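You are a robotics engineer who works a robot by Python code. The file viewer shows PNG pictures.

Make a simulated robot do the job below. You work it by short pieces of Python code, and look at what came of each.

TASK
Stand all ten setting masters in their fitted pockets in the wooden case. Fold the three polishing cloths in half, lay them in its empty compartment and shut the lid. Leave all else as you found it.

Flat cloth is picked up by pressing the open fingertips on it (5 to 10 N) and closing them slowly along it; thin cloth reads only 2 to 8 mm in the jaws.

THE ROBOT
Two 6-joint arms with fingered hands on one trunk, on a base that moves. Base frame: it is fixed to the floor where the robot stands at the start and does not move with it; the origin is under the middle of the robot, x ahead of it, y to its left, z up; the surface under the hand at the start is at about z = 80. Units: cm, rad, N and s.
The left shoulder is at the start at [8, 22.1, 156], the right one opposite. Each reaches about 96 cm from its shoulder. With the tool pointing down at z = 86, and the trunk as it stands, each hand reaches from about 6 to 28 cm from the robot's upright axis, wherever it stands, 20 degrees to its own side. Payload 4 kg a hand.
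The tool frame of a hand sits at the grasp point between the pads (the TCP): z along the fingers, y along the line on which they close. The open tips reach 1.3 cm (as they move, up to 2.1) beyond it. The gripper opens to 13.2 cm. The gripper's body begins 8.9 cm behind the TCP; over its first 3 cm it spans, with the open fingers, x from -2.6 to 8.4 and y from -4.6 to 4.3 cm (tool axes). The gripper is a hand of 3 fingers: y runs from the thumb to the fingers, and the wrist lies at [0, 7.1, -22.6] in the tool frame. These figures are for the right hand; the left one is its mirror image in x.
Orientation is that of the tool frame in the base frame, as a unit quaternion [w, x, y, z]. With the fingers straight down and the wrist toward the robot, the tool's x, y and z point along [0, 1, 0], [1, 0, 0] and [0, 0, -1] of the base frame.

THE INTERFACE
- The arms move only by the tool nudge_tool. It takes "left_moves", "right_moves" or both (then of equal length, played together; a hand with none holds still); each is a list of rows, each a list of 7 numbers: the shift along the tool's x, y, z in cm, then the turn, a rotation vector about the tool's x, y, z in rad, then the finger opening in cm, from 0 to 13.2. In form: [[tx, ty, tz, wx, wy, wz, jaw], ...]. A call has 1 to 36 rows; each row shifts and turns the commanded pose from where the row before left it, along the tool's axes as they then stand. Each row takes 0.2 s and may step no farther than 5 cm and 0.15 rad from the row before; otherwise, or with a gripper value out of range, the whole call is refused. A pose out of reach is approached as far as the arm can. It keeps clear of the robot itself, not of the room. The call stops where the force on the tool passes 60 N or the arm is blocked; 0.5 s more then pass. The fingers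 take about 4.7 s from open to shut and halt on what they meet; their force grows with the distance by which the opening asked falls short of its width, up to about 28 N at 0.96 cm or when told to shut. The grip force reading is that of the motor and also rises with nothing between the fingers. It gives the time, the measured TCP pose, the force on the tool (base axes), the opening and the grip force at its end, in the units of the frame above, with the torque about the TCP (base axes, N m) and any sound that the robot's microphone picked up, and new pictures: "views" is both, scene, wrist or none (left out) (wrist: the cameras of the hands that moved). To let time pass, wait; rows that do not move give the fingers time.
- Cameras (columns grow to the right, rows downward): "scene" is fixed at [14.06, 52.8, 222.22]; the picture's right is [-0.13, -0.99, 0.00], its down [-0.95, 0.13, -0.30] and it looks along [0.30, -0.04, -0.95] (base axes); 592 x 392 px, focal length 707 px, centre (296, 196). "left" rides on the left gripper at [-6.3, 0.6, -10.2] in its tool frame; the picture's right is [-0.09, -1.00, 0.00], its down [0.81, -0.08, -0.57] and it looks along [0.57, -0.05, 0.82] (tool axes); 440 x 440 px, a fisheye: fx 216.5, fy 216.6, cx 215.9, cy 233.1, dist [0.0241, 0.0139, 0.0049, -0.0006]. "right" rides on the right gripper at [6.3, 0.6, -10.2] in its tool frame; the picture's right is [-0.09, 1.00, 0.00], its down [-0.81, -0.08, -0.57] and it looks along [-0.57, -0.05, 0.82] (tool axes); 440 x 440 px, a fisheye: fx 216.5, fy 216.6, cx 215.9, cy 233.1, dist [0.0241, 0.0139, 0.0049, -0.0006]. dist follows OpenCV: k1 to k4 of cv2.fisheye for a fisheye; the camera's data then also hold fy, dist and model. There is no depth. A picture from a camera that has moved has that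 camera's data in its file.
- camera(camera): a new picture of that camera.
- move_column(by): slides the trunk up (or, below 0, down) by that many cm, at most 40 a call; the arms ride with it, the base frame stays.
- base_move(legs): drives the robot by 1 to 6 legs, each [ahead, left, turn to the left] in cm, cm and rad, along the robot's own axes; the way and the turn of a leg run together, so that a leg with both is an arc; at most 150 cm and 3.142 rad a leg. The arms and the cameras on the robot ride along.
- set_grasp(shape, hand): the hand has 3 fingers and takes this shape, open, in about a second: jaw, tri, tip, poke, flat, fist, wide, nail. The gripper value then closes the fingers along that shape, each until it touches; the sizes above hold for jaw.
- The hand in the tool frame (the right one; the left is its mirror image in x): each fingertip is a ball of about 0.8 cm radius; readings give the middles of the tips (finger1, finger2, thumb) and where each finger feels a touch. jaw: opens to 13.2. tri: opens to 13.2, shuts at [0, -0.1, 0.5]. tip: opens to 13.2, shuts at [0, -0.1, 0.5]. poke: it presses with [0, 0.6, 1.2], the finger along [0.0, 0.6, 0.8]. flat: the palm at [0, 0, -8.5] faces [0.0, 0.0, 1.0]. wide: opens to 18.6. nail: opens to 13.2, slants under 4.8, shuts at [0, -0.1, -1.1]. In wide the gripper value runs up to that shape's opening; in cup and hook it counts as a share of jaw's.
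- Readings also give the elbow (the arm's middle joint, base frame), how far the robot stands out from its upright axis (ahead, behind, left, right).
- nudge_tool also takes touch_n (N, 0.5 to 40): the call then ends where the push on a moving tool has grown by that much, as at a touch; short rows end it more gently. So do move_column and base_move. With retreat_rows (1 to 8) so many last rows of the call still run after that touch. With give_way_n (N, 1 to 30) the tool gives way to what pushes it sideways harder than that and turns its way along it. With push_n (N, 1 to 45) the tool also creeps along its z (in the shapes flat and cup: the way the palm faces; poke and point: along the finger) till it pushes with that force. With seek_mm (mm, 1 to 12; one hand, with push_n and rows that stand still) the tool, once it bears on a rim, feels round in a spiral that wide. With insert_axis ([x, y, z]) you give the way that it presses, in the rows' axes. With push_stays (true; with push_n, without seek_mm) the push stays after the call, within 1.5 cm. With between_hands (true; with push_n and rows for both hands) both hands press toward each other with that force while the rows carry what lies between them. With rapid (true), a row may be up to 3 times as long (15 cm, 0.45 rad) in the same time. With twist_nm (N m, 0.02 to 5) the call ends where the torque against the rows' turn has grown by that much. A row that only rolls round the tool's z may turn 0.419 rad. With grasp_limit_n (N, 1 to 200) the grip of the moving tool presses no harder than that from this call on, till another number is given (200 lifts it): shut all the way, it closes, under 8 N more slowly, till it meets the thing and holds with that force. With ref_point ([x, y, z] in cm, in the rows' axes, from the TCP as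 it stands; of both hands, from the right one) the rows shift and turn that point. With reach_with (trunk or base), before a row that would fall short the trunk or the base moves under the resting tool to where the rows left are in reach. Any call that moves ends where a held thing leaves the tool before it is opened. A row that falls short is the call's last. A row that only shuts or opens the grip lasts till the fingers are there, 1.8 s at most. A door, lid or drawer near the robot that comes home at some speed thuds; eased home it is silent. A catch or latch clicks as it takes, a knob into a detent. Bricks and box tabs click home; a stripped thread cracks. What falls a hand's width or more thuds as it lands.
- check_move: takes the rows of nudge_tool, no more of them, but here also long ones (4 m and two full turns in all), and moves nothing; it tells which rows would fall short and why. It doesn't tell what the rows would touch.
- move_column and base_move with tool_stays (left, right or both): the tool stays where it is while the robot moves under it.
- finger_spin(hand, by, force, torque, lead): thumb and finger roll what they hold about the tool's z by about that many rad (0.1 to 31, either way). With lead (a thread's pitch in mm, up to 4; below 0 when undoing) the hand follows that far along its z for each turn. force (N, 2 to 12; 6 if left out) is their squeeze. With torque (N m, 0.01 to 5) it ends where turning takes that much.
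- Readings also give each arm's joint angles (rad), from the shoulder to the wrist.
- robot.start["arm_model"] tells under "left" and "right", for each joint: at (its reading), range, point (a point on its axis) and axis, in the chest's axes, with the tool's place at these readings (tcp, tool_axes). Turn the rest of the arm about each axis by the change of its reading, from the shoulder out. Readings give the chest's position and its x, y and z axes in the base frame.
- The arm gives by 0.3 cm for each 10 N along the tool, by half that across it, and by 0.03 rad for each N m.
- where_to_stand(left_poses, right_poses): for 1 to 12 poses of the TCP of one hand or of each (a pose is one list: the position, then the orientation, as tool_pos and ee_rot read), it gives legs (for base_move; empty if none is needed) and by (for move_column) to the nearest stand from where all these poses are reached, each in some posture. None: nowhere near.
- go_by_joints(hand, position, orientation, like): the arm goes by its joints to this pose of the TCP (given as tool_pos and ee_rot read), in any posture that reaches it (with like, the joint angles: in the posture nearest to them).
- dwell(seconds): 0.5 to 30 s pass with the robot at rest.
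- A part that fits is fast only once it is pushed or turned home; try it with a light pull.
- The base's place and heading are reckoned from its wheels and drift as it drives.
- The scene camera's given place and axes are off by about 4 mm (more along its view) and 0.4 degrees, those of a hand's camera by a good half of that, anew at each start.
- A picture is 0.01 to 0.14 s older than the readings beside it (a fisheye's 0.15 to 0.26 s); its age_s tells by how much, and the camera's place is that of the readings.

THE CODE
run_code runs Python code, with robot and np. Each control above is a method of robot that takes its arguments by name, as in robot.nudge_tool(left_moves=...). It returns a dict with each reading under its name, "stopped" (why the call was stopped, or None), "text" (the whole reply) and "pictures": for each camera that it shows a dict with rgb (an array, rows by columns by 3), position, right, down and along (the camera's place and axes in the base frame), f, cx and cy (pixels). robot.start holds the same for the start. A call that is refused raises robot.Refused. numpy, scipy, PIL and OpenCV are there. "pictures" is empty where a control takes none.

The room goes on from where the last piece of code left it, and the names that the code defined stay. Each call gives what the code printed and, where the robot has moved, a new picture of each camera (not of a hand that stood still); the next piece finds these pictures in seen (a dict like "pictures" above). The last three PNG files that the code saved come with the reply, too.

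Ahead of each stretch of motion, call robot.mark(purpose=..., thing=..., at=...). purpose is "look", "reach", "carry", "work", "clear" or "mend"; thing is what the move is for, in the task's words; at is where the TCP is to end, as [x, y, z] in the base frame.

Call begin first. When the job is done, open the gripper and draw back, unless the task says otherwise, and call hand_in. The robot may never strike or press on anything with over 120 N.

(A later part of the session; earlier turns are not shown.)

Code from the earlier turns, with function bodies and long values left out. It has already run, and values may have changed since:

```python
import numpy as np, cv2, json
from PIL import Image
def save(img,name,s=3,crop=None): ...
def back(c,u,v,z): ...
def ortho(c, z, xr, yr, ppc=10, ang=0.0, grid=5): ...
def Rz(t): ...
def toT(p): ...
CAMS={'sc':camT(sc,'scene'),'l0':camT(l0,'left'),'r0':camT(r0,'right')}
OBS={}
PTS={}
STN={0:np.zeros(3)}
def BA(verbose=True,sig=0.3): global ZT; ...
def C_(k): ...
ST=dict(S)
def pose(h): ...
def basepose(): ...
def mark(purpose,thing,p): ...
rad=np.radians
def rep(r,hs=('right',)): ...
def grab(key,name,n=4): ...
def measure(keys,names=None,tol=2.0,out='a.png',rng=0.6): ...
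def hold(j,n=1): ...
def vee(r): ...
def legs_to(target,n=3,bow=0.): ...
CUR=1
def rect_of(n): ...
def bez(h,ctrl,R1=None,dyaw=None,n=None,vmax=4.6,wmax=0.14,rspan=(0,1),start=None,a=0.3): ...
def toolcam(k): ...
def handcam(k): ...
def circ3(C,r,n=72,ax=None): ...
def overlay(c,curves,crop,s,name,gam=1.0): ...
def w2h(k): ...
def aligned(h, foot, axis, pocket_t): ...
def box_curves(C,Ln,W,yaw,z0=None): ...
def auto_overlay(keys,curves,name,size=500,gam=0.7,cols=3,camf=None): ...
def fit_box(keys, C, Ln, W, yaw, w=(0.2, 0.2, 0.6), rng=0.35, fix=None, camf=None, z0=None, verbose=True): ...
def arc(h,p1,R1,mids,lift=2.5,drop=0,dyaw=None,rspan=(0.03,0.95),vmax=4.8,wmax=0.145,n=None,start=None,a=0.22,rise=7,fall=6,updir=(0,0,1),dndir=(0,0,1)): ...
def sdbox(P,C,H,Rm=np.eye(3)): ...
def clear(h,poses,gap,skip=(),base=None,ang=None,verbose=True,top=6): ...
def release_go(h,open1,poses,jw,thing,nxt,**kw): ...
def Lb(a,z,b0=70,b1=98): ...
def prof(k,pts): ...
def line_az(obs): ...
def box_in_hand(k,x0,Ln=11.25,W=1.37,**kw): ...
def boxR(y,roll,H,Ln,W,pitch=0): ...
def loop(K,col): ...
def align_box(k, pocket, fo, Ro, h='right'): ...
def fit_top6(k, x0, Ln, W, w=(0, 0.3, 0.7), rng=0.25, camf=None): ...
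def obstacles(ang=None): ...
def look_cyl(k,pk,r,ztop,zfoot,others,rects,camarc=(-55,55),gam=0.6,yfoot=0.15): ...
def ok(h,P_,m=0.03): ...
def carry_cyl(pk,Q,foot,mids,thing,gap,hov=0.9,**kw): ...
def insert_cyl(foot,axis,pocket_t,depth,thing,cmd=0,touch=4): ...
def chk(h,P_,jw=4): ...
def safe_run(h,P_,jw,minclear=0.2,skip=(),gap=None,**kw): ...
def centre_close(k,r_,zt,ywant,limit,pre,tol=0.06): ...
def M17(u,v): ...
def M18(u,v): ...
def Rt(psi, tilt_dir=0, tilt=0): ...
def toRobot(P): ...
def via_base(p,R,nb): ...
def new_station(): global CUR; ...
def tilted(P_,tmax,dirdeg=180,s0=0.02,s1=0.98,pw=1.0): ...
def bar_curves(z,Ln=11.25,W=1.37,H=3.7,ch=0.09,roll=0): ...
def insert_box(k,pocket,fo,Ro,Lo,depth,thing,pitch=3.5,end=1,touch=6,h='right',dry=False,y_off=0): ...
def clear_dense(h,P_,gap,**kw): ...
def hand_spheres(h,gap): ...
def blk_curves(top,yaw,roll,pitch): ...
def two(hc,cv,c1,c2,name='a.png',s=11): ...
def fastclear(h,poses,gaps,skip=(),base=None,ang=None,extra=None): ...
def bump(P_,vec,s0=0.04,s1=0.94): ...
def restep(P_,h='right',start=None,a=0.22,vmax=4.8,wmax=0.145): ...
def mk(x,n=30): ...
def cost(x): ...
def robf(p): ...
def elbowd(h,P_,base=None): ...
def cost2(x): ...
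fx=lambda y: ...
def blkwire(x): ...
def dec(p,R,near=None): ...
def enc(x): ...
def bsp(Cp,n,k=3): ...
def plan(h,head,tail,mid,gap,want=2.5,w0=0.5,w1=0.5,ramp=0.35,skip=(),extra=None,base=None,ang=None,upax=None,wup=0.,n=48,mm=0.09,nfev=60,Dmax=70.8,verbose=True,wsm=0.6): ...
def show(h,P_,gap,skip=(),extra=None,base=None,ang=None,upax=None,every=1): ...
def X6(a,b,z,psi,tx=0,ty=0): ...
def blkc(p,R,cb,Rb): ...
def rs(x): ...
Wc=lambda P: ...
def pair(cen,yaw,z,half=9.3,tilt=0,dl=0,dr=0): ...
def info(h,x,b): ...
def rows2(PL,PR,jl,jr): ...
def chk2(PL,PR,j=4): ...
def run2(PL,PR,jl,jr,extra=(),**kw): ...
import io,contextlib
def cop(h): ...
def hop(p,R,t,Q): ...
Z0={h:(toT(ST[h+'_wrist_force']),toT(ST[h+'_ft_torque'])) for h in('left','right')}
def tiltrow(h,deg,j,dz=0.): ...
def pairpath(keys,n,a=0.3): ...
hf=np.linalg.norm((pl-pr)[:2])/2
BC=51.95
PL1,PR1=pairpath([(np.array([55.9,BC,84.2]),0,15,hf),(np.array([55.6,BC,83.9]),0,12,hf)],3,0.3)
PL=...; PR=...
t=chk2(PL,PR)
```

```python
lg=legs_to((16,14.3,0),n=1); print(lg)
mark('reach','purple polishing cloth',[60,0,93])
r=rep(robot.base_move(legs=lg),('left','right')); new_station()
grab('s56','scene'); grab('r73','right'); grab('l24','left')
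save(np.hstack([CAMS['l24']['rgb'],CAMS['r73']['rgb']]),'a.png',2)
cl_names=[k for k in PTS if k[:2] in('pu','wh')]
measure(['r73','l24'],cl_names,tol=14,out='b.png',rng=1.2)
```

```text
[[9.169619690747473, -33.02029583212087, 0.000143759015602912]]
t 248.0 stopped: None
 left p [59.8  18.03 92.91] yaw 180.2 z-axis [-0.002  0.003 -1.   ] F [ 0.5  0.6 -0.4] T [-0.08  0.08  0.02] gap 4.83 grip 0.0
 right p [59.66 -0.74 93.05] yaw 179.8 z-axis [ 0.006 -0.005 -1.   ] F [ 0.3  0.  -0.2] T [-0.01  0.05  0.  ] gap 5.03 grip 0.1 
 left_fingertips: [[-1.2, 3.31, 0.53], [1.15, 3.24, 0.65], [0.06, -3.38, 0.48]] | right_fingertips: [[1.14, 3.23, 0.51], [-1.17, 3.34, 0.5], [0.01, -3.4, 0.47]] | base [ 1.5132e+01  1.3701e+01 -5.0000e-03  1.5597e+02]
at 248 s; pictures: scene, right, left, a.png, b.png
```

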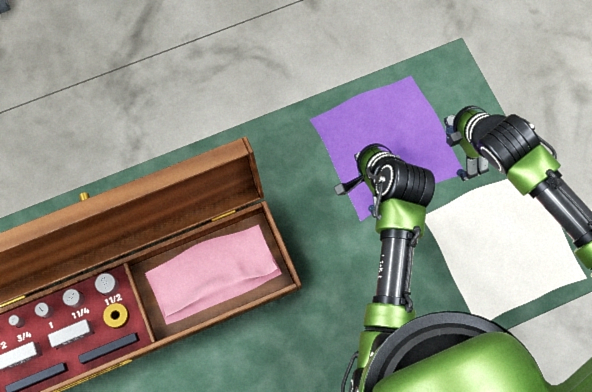

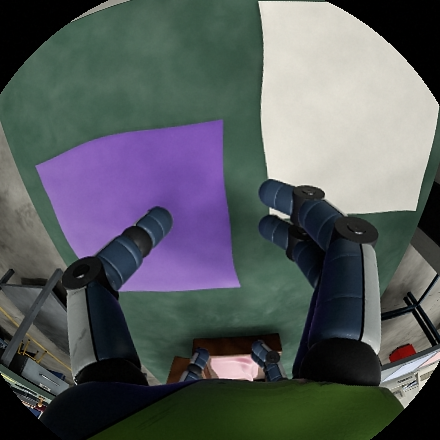

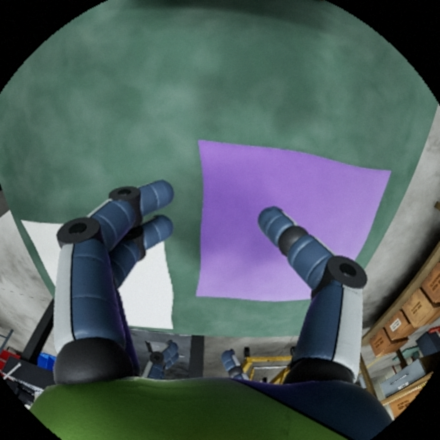

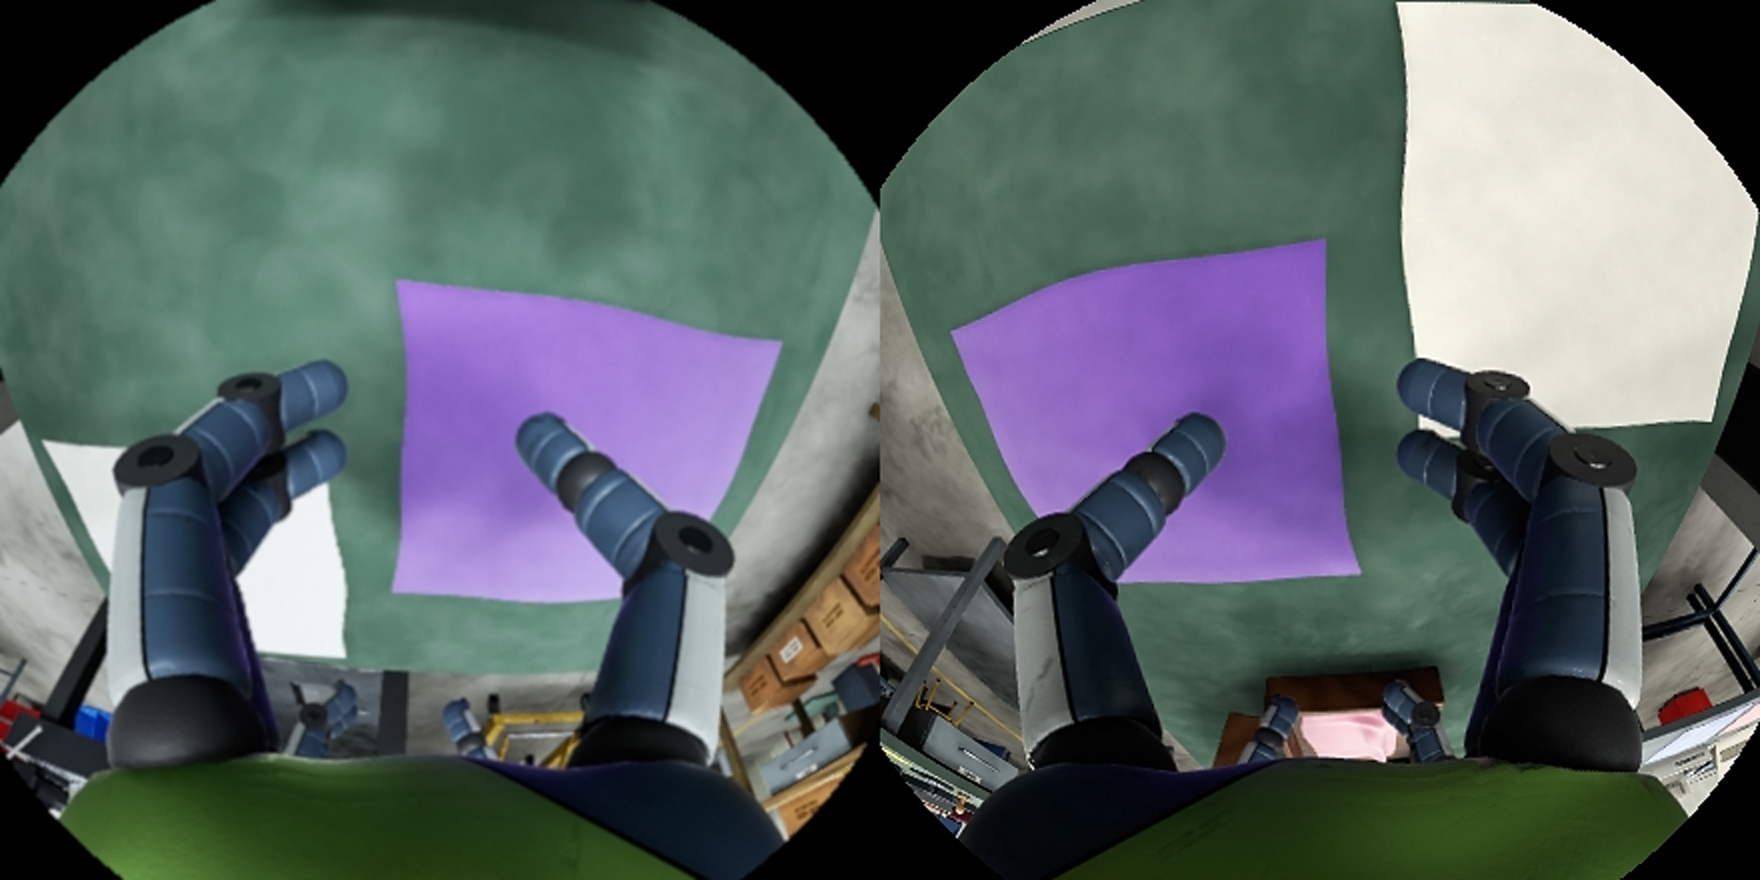

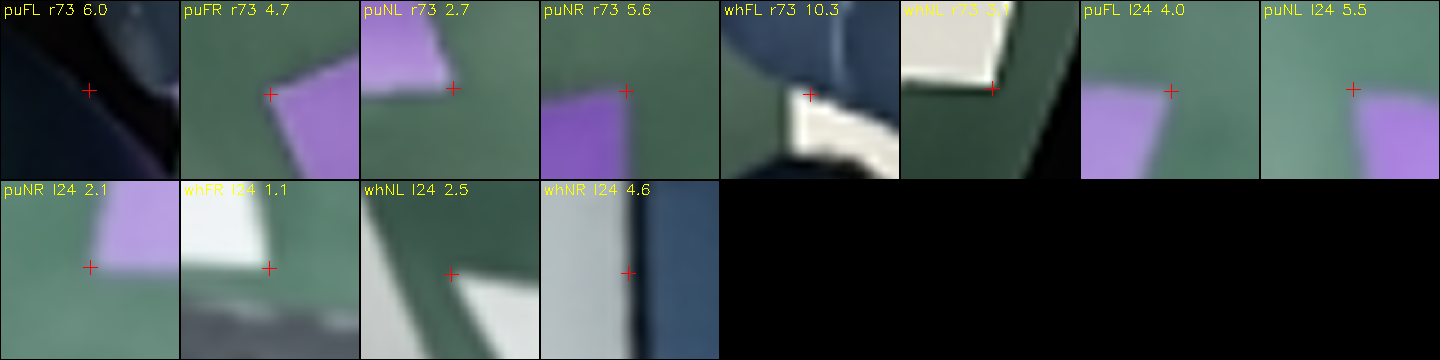

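```python
for k in (('puFL','r73'),('whFL','r73'),('whNR','l24')): OBS.pop(k,None)
def BAq():
    keep={s:v.copy() for s,v in STN.items() if not any(CAMS[k]['st']==s for _,k in OBS)}
    f=io.StringIO()
    with contextlib.redirect_stdout(f): BA(False)
    STN.update(keep); print([l for l in f.getvalue().split('\n') if l.startswith('bad')],STN[CUR],np.round(basepose(),3))
BAq()
Image.fromarray(np.hstack([ortho(C_(k),80.05,(55,87),(-8,23),24,0,2) for k in('l24','r73')])).save('a.png')
```

```text
[] [ 0.39305203  0.24658734 -0.00102367] [ 1.5063e+01  1.3197e+01 -7.0000e-03  1.5597e+02]
at 248 s; pictures: a.png
```

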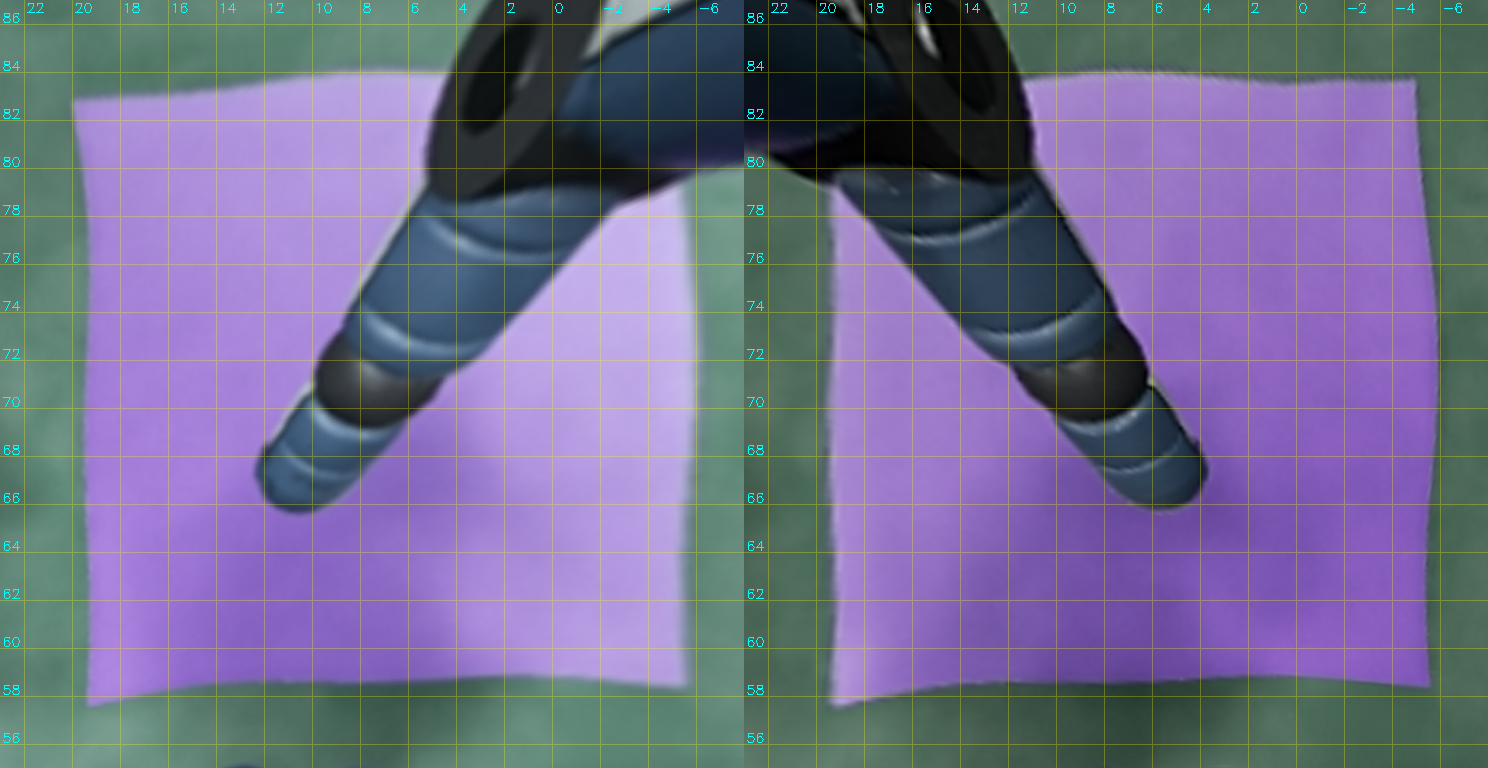

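```python
def land(cen,yaw,hf,thing,op=4.5,tilt=-1.7,n=9,via=None,dr=0,dl=0):
    global Z0
    (pl,Rl),(pr,Rr)=pose('left'),pose('right'); c0=(pl+pr)/2; C=np.r_[cen,81.85]
    keys=(via or [])+[(C+[0,0,6],yaw,tilt,hf),(C+[0,0,2.5],yaw,tilt,hf),(C,yaw,tilt,hf)]
    PL,PR=pairpath(keys,n,0.45)
    PL=[(p,Rz(rad(dl)*min(1,(i+1)/(n-2)))@R) for i,(p,R) in enumerate(PL)]; PR=[(p,Rz(rad(dr)*min(1,(i+1)/(n-2)))@R) for i,(p,R) in enumerate(PR)]
    ml=fastclear('left',PL,op)[1:]; mr=fastclear('right',PR,op)[1:]; print('margins',ml[0].min().round(2),ml[1].max().round(1),mr[0].min().round(2),mr[1].max().round(1))
    t=chk2(PL,PR); print(t[:150])
    if not t.startswith('every'): return False
    mark('reach',thing,PR[-1][0]); run2(PL,PR,op,op)
    Z0={h:(toT(ST[h+'_wrist_force']),toT(ST[h+'_ft_torque'])) for h in('left','right')}
    mark('work',thing,PR[-1][0]-[0,0,.5])
    rep(robot.nudge_tool(left_moves=hold(op,3),right_moves=hold(op,3),push_n=8,views='none'),('left','right')); print(cop('left'),cop('right'))
    return True
if land((70.9,6.9),1.4,9.35,'purple polishing cloth',n=10,via=[(np.array([68,7.2,91.5]),1,-1,9.38)],dr=-2):
    grab('r74','right'); grab('l25','left'); save(np.hstack([CAMS['l25']['rgb'],CAMS['r74']['rgb']]),'a.png',2)
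```

```text
margins 0.48 68.4 0.09 66.5
every row is in reach / left fingertips at the last pose, as now bent (base frame): [[60.0, 34.3, 81.5], [60.7, 32.0, 81.4], [66.8, 35.1, 81.3]] / rig
t 250.4 stopped: None
 left p [70.7  16.23 81.83] yaw 181.4 z-axis [-0.03   0.002 -1.   ] F [ 0.1  0.1 -0.3] T [-0.01  0.01  0.04] gap 4.38 grip 0.1
 right p [71.14 -2.51 81.82] yaw 179.8 z-axis [-0.031  0.001 -1.   ] F [ 0.1 -0.1  0.3] T [0.01 0.02 0.  ] gap 4.53 grip 0.0 
 left_fingertips: [[-1.26, 3.08, 0.53], [1.16, 3.16, 0.5], [0.02, -3.08, 0.49]] | right_fingertips: [[1.17, 3.04, 0.5], [-1.19, 3.03, 0.54], [-0.04, -3.21, 0.35]] | left joints allow a turn about the tool's z of: [0.349, -0.873] | right joints allow a turn about the tool's z of: [1.396, 0.0] | base [ 1.5053e+01  1.3200e+01 -7.0000e-03  1.5597e+02]
t 251.5 stopped: None
 left p [70.75 16.22 81.47] yaw 181.5 z-axis [-0.02   0.002 -1.   ] F [-0.9  3.   9.7] T [-0.06 -0.2   0.09] gap 4.5 grip 0.1
 right p [71.26 -2.48 81.5 ] yaw 179.2 z-axis [-0.022 -0.001 -1.   ] F [-0.5 -1.6  8.3] T [-0.   -0.23 -0.04] gap 4.45 grip 0.0 
 left_mean force: [-0.51, 1.67, 5.24] | left_fingertips: [[-1.26, 3.08, 0.53], [1.16, 3.16, 0.5], [0.01, -3.11, 0.24]] | right_mean force: [0.17, -1.55, 4.78] | right_fingertips: [[1.17, 3.04, 0.5], [-1.19, 3.03, 0.54], [-0.01, -2.9, 0.41]] | left joints allow a turn about the tool's z of: [0.349, -0.698] | right joints allow a turn about the tool's z of: [1.396, 0.0] | base [ 1.5053e+01  1.3200e+01 -7.0000e-03  1.5599e+02]
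(np.float64(10.0), np.float64(-1.1), np.float64(2.28)) (np.float64(8.0), np.float64(-0.6), np.float64(3.15))
at 251 s; pictures: scene, right, left, a.png
```

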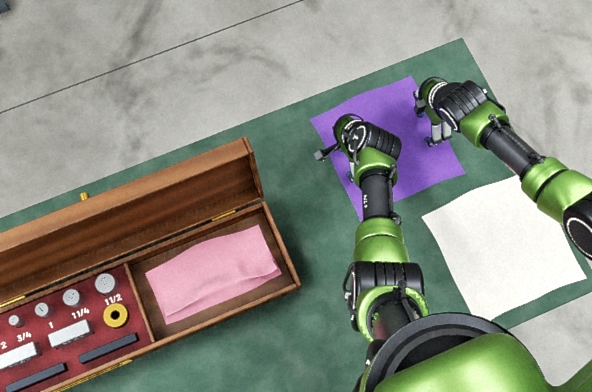

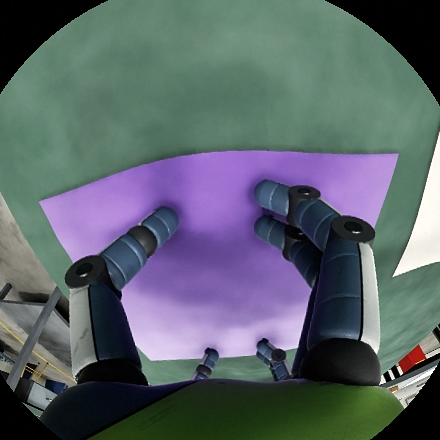

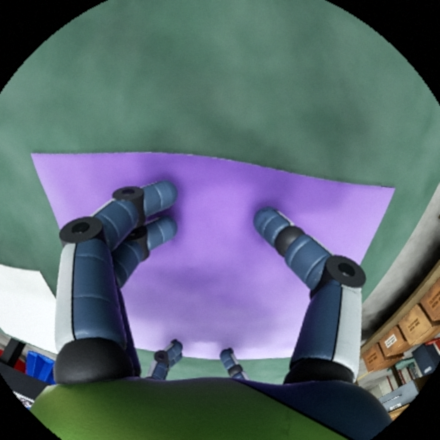

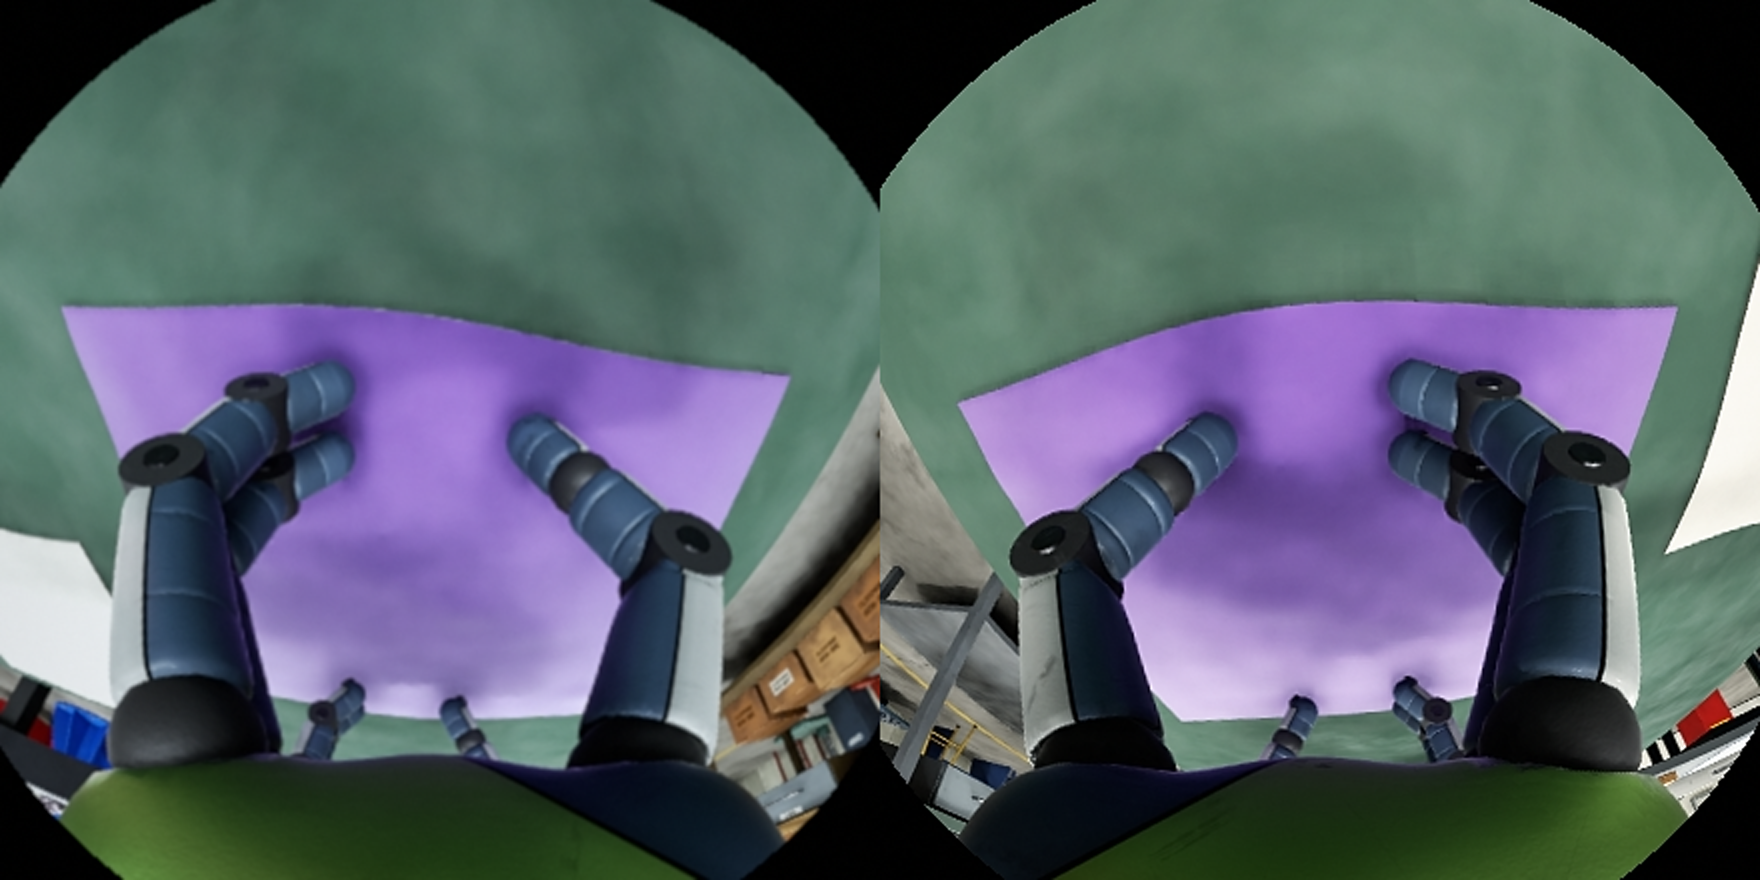

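```python
Lr=[tiltrow('left',-0.3,4.1),tiltrow('left',0,3.7),tiltrow('left',0.1,3.3),tiltrow('left',0.2,2.9)]
Rr_=[tiltrow('right',-0.5,4.1),tiltrow('right',0,3.7),tiltrow('right',0.1,3.3),tiltrow('right',0.2,2.9)]
r=rep(robot.nudge_tool(left_moves=Lr,right_moves=Rr_,push_n=8,views='none'),('left','right')); print(cop('left'),cop('right'))
grab('r75','right'); grab('l26','left'); save(np.hstack([CAMS['l26']['rgb'],CAMS['r75']['rgb']]),'a.png',2)
Image.fromarray(np.hstack([ortho(C_(k),80.05,(55,87),(-8,23),22,0,2) for k in('l26','r75')])).save('b.png')
```

```text
t 253.7 stopped: None
 left p [70.7  16.15 81.39] yaw 181.3 z-axis [-0.018  0.001 -1.   ] F [0.4 1.3 9.3] T [-0.08  0.02 -0.01] gap 3.02 grip 0.2
 right p [71.13 -2.45 81.46] yaw 179.3 z-axis [-0.024 -0.001 -1.   ] F [-2.4 -0.7 11.9] T [-0.    0.03  0.03] gap 2.62 grip 0.2 
 left_fingertips: [[-1.16, 2.16, 0.49], [1.19, 2.05, 0.56], [-0.01, -2.23, 0.28]] | left_touch: [-, -, [0.11, -2.42, 1.39]] | right_fingertips: [[1.23, 2.16, 0.54], [-1.25, 2.16, 0.46], [-0.02, -2.02, 0.36]] | left joints allow a turn about the tool's z of: [0.349, -0.698] | right joints allow a turn about the tool's z of: [1.396, 0.0] | base [ 1.5053e+01  1.3200e+01 -7.0000e-03  1.5598e+02]
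(np.float64(9.6), np.float64(0.2), np.float64(-0.13)) (np.float64(11.6), np.float64(-2.4), np.float64(0.13))
at 254 s; pictures: scene, right, left, a.png, b.png
```

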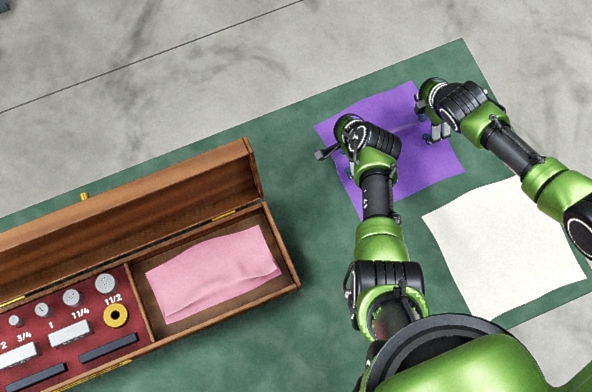

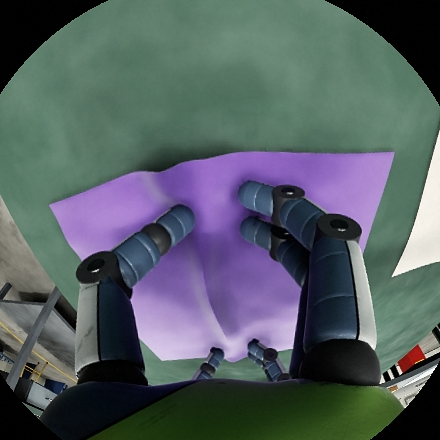

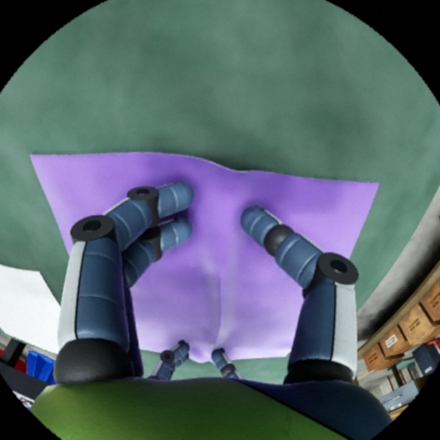

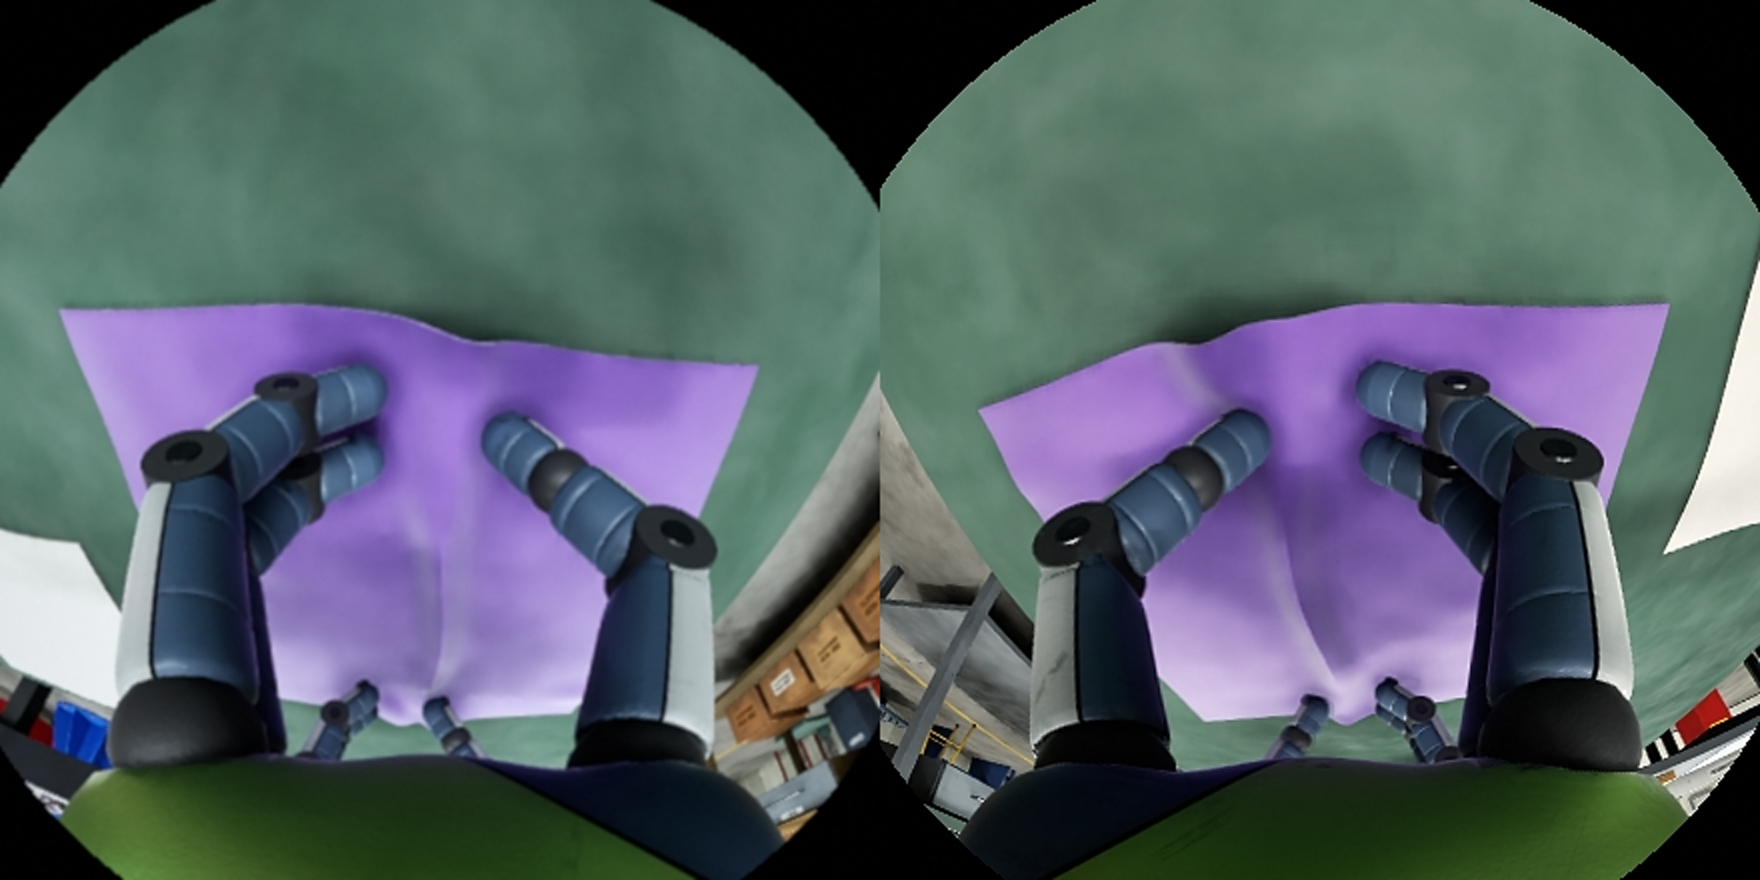

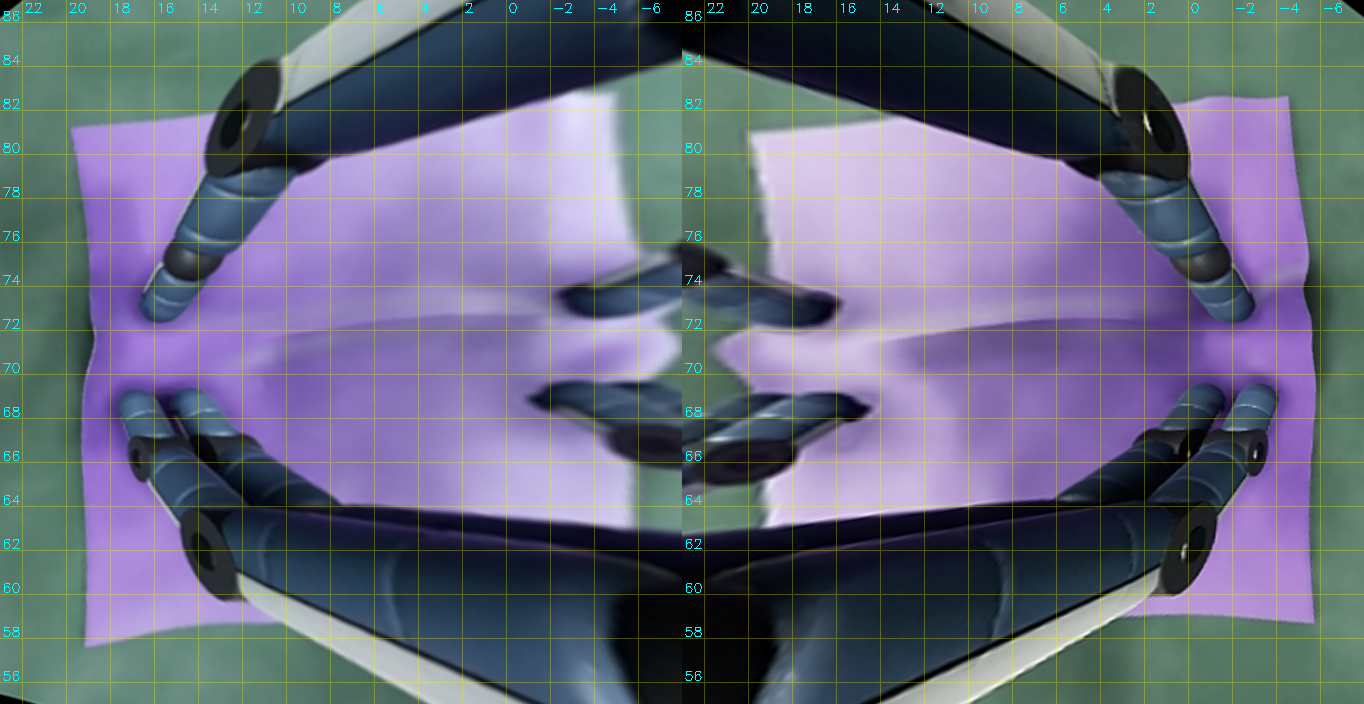

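```python
Lr=[tiltrow('left',0.3,2.5),tiltrow('left',0.3,2.0),tiltrow('left',0.3,1.5),tiltrow('left',0.3,0.9),tiltrow('left',0,0),tiltrow('left',0,0)]
Rr_=[tiltrow('right',0.4,2.4),tiltrow('right',0.4,2.0),tiltrow('right',0.3,1.5),tiltrow('right',0.3,0.9),tiltrow('right',0,0),tiltrow('right',0,0)]
r=rep(robot.nudge_tool(left_moves=Lr,right_moves=Rr_,push_n=7,grasp_limit_n=18,views='none'),('left','right')); print(cop('left'),cop('right'))
grab('r76','right'); grab('l27','left'); save(np.hstack([CAMS['l27']['rgb'],CAMS['r76']['rgb']]),'a.png',2)
Image.fromarray(np.hstack([ortho(C_(k),80.05,(55,87),(-8,23),22,0,2) for k in('l27','r76')])).save('b.png')
A=overlay(C_('l27'),[],np.array([160,150,280,270]),6,None,0.8); B=overlay(C_('r76'),[],np.array([160,150,280,270]),6,None,0.8)
Image.fromarray(np.hstack([A,B])).save('c.png')
```

```text
t 255.9 stopped: None
 left p [70.67 16.22 81.2 ] yaw 181.5 z-axis [-0.05   0.002 -0.999] F [-1.7  0.8  8.4] T [0.01 0.11 0.04] gap 1.07 grip 18.0
 right p [71.12 -2.49 81.21] yaw 179.3 z-axis [-0.047  0.002 -0.999] F [-2.  -1.3  9.9] T [-0.03  0.1  -0.01] gap 1.05 grip 17.8 
 left_mean force: [-2.58, 0.79, 8.84] | left_fingertips: [[-1.2, 0.78, 0.25], [1.16, 0.71, 0.36], [0.04, -0.65, 0.02]] | right_mean force: [-0.7, -1.52, 8.63] | right_fingertips: [[1.13, 0.79, 0.18], [-1.2, 0.73, 0.27], [-0.05, -0.55, -0.06]] | left joints allow a turn about the tool's z of: [0.349, -0.698] | right joints allow a turn about the tool's z of: [1.222, 0.0] | base [ 1.5053e+01  1.3200e+01 -7.0000e-03  1.5598e+02]
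(np.float64(8.7), np.float64(-1.8), np.float64(-0.88)) (np.float64(9.6), np.float64(-2.1), np.float64(-0.62))
at 256 s; pictures: scene, right, left, a.png, b.png, c.png
```

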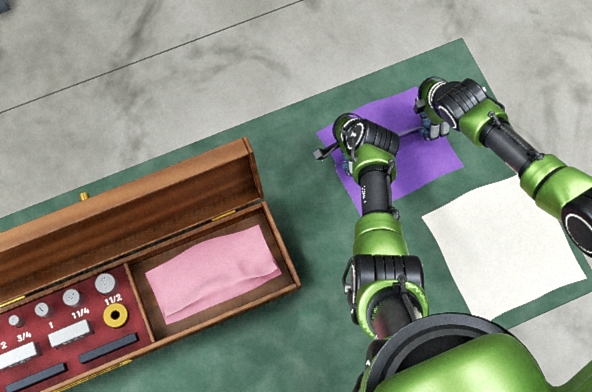

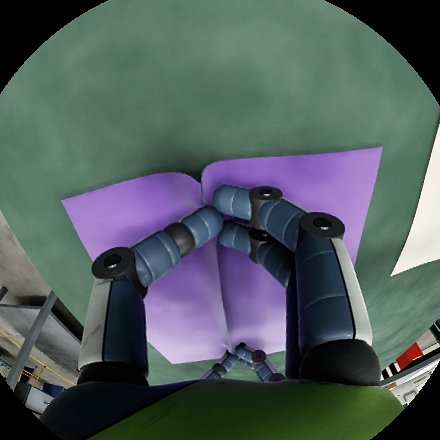

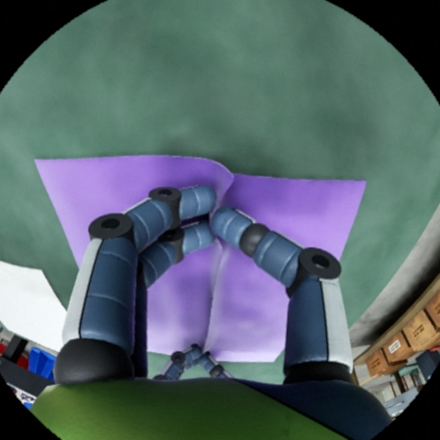

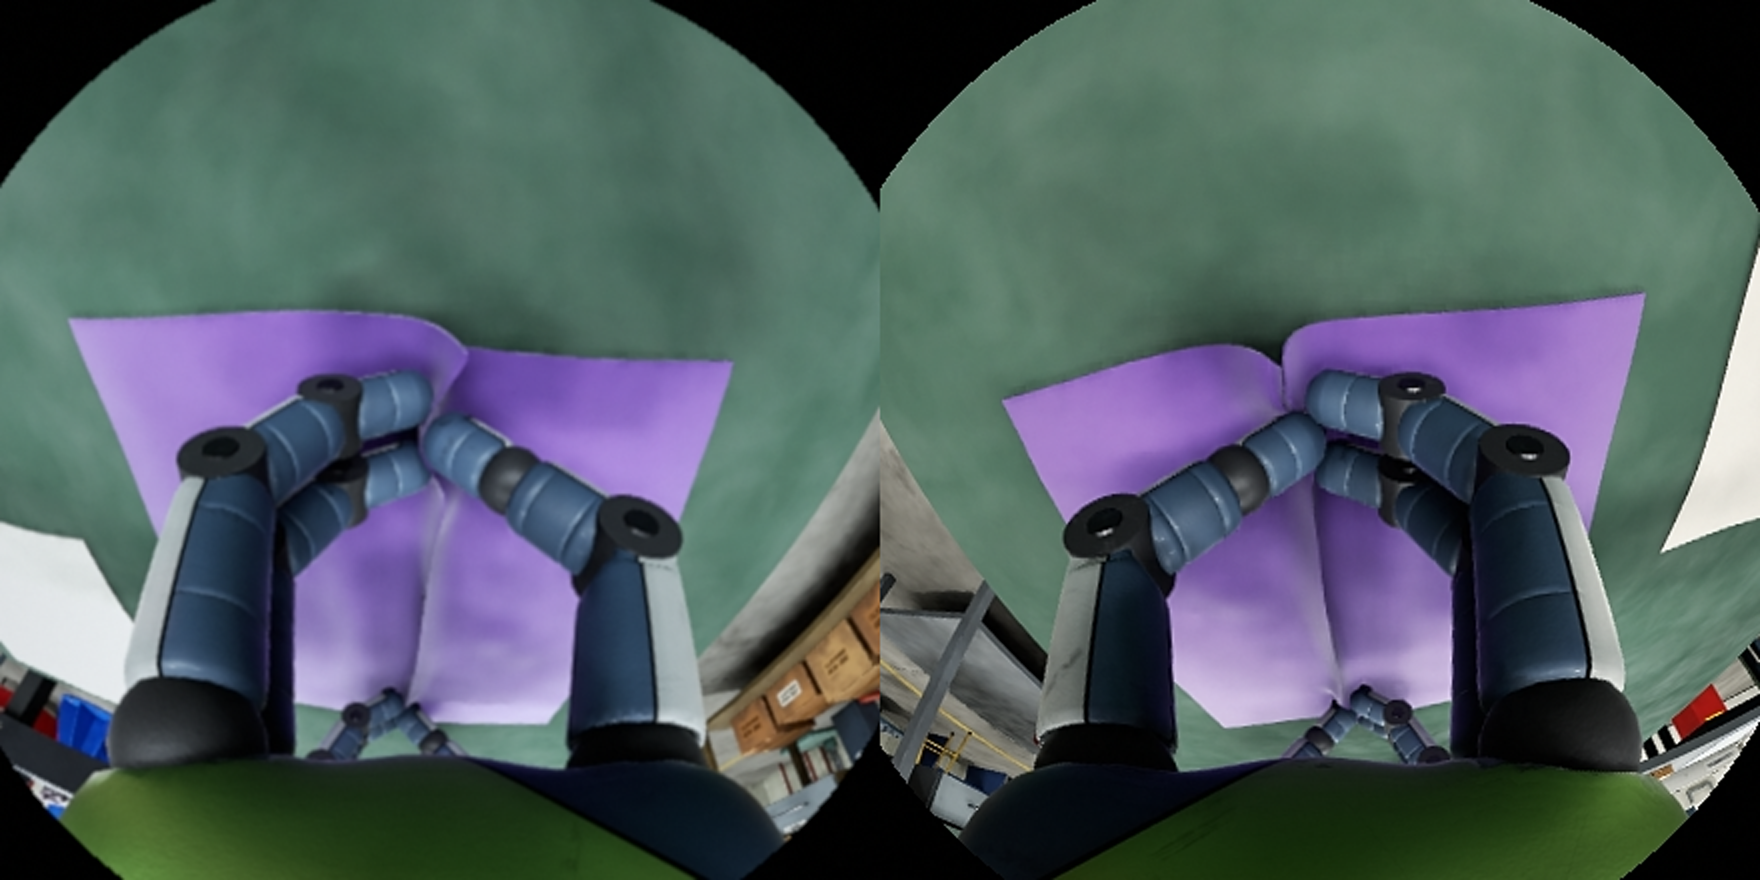

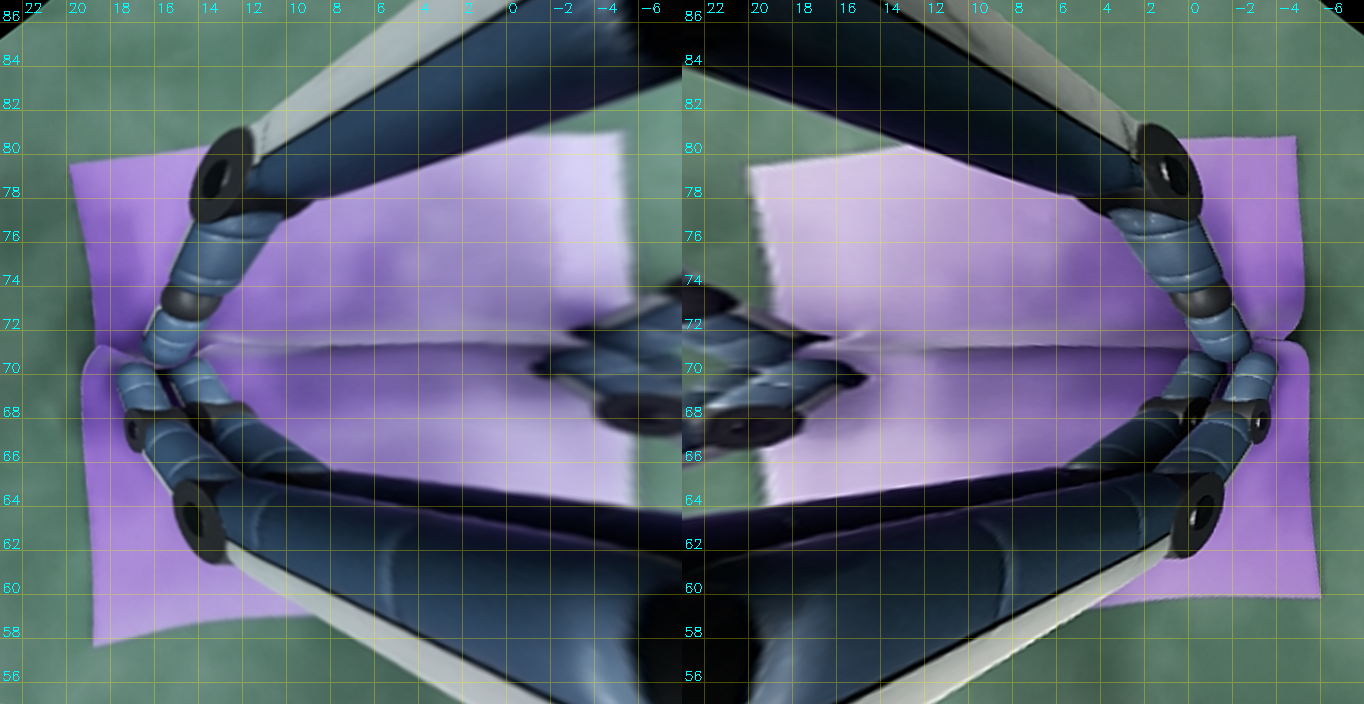

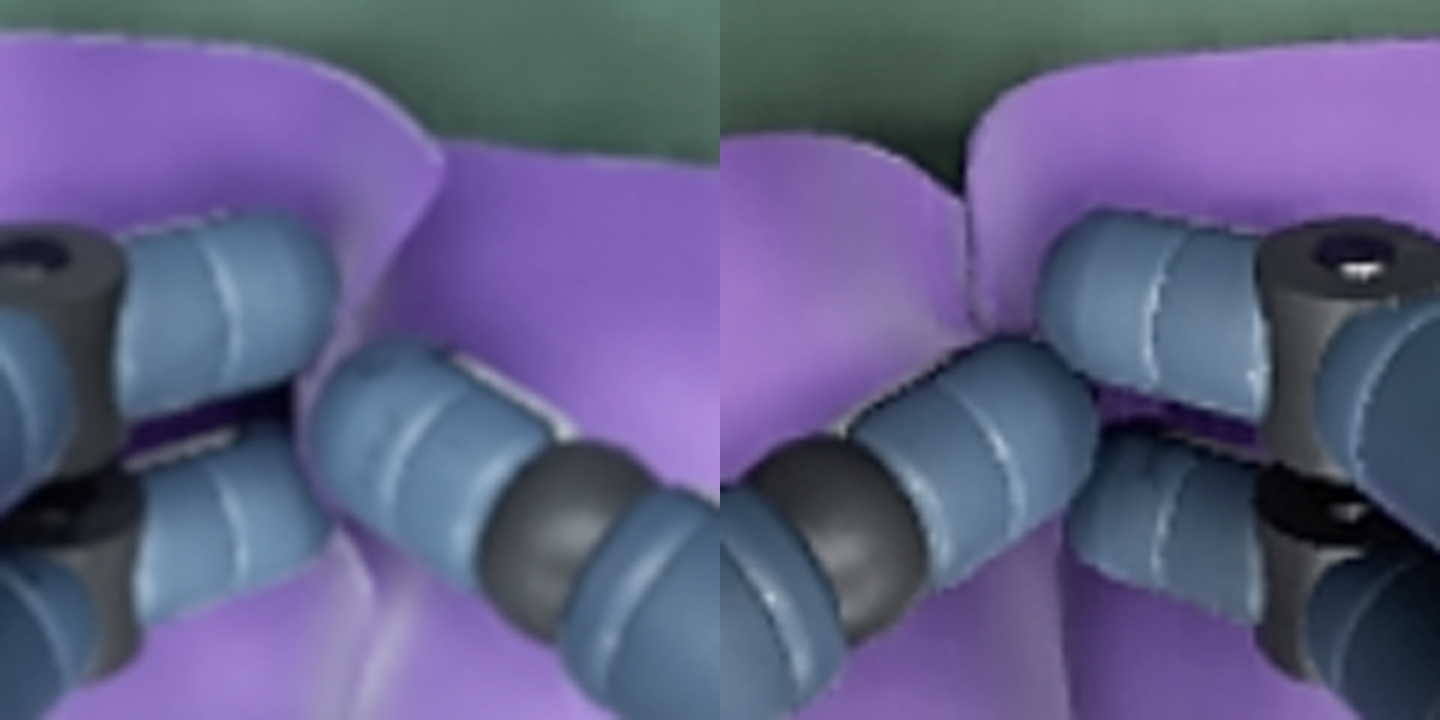

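```python
(pl,Rl),(pr,Rr)=pose('left'),pose('right')
QL=Rt(181.4,1.4,0.5); QR=Rt(179.4,1.4,0.5)
def up3(p,R,t,Q): return [(p+[0,0,.5],R),(p+(t-p)*[.3,.3,0]+[0,0,1.3],Q),(p+(t-p)*[1,1,0]+[0,0,1.8],Q)]
PL=up3(pl,Rl,np.array([69.9,16.2,0]),QL); PR=up3(pr,Rr,np.array([70.7,-2.5,0]),QR); print(chk2(PL,PR)[:30])
mark('mend','purple polishing cloth',PR[-1][0])
run2(PL,PR,3.8,2.9)
grab('r77','right'); grab('l28','left'); save(np.hstack([CAMS['l28']['rgb'],CAMS['r77']['rgb']]),'a.png',2)
Image.fromarray(np.hstack([ortho(C_(k),80.05,(55,87),(-8,23),22,0,2) for k in('l28','r77')])).save('b.png')
```

```text
every row is in reach / left f
t 257.1 stopped: None
 left p [69.92 16.2  82.67] yaw 181.3 z-axis [-0.006 -0.005 -1.   ] F [ 0.1  0.9 -0.5] T [-0.13  0.02  0.  ] gap 3.98 grip 0.1
 right p [70.7  -2.5  82.67] yaw 179.7 z-axis [-0.015 -0.004 -1.   ] F [ 0.5 -0.4  0.5] T [0.07 0.1  0.01] gap 3.1 grip 0.0 
 left_fingertips: [[-1.23, 2.8, 0.47], [1.23, 2.68, 0.45], [0.03, -2.88, 0.41]] | right_fingertips: [[1.25, 2.18, 0.49], [-1.28, 2.29, 0.39], [0.06, -2.43, 0.37]] | left joints allow a turn about the tool's z of: [0.349, -1.222] | right joints allow a turn about the tool's z of: [1.745, 0.0] | base [ 1.5053e+01  1.3200e+01 -7.0000e-03  1.5597e+02]
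at 257 s; pictures: scene, right, left, a.png, b.png
```

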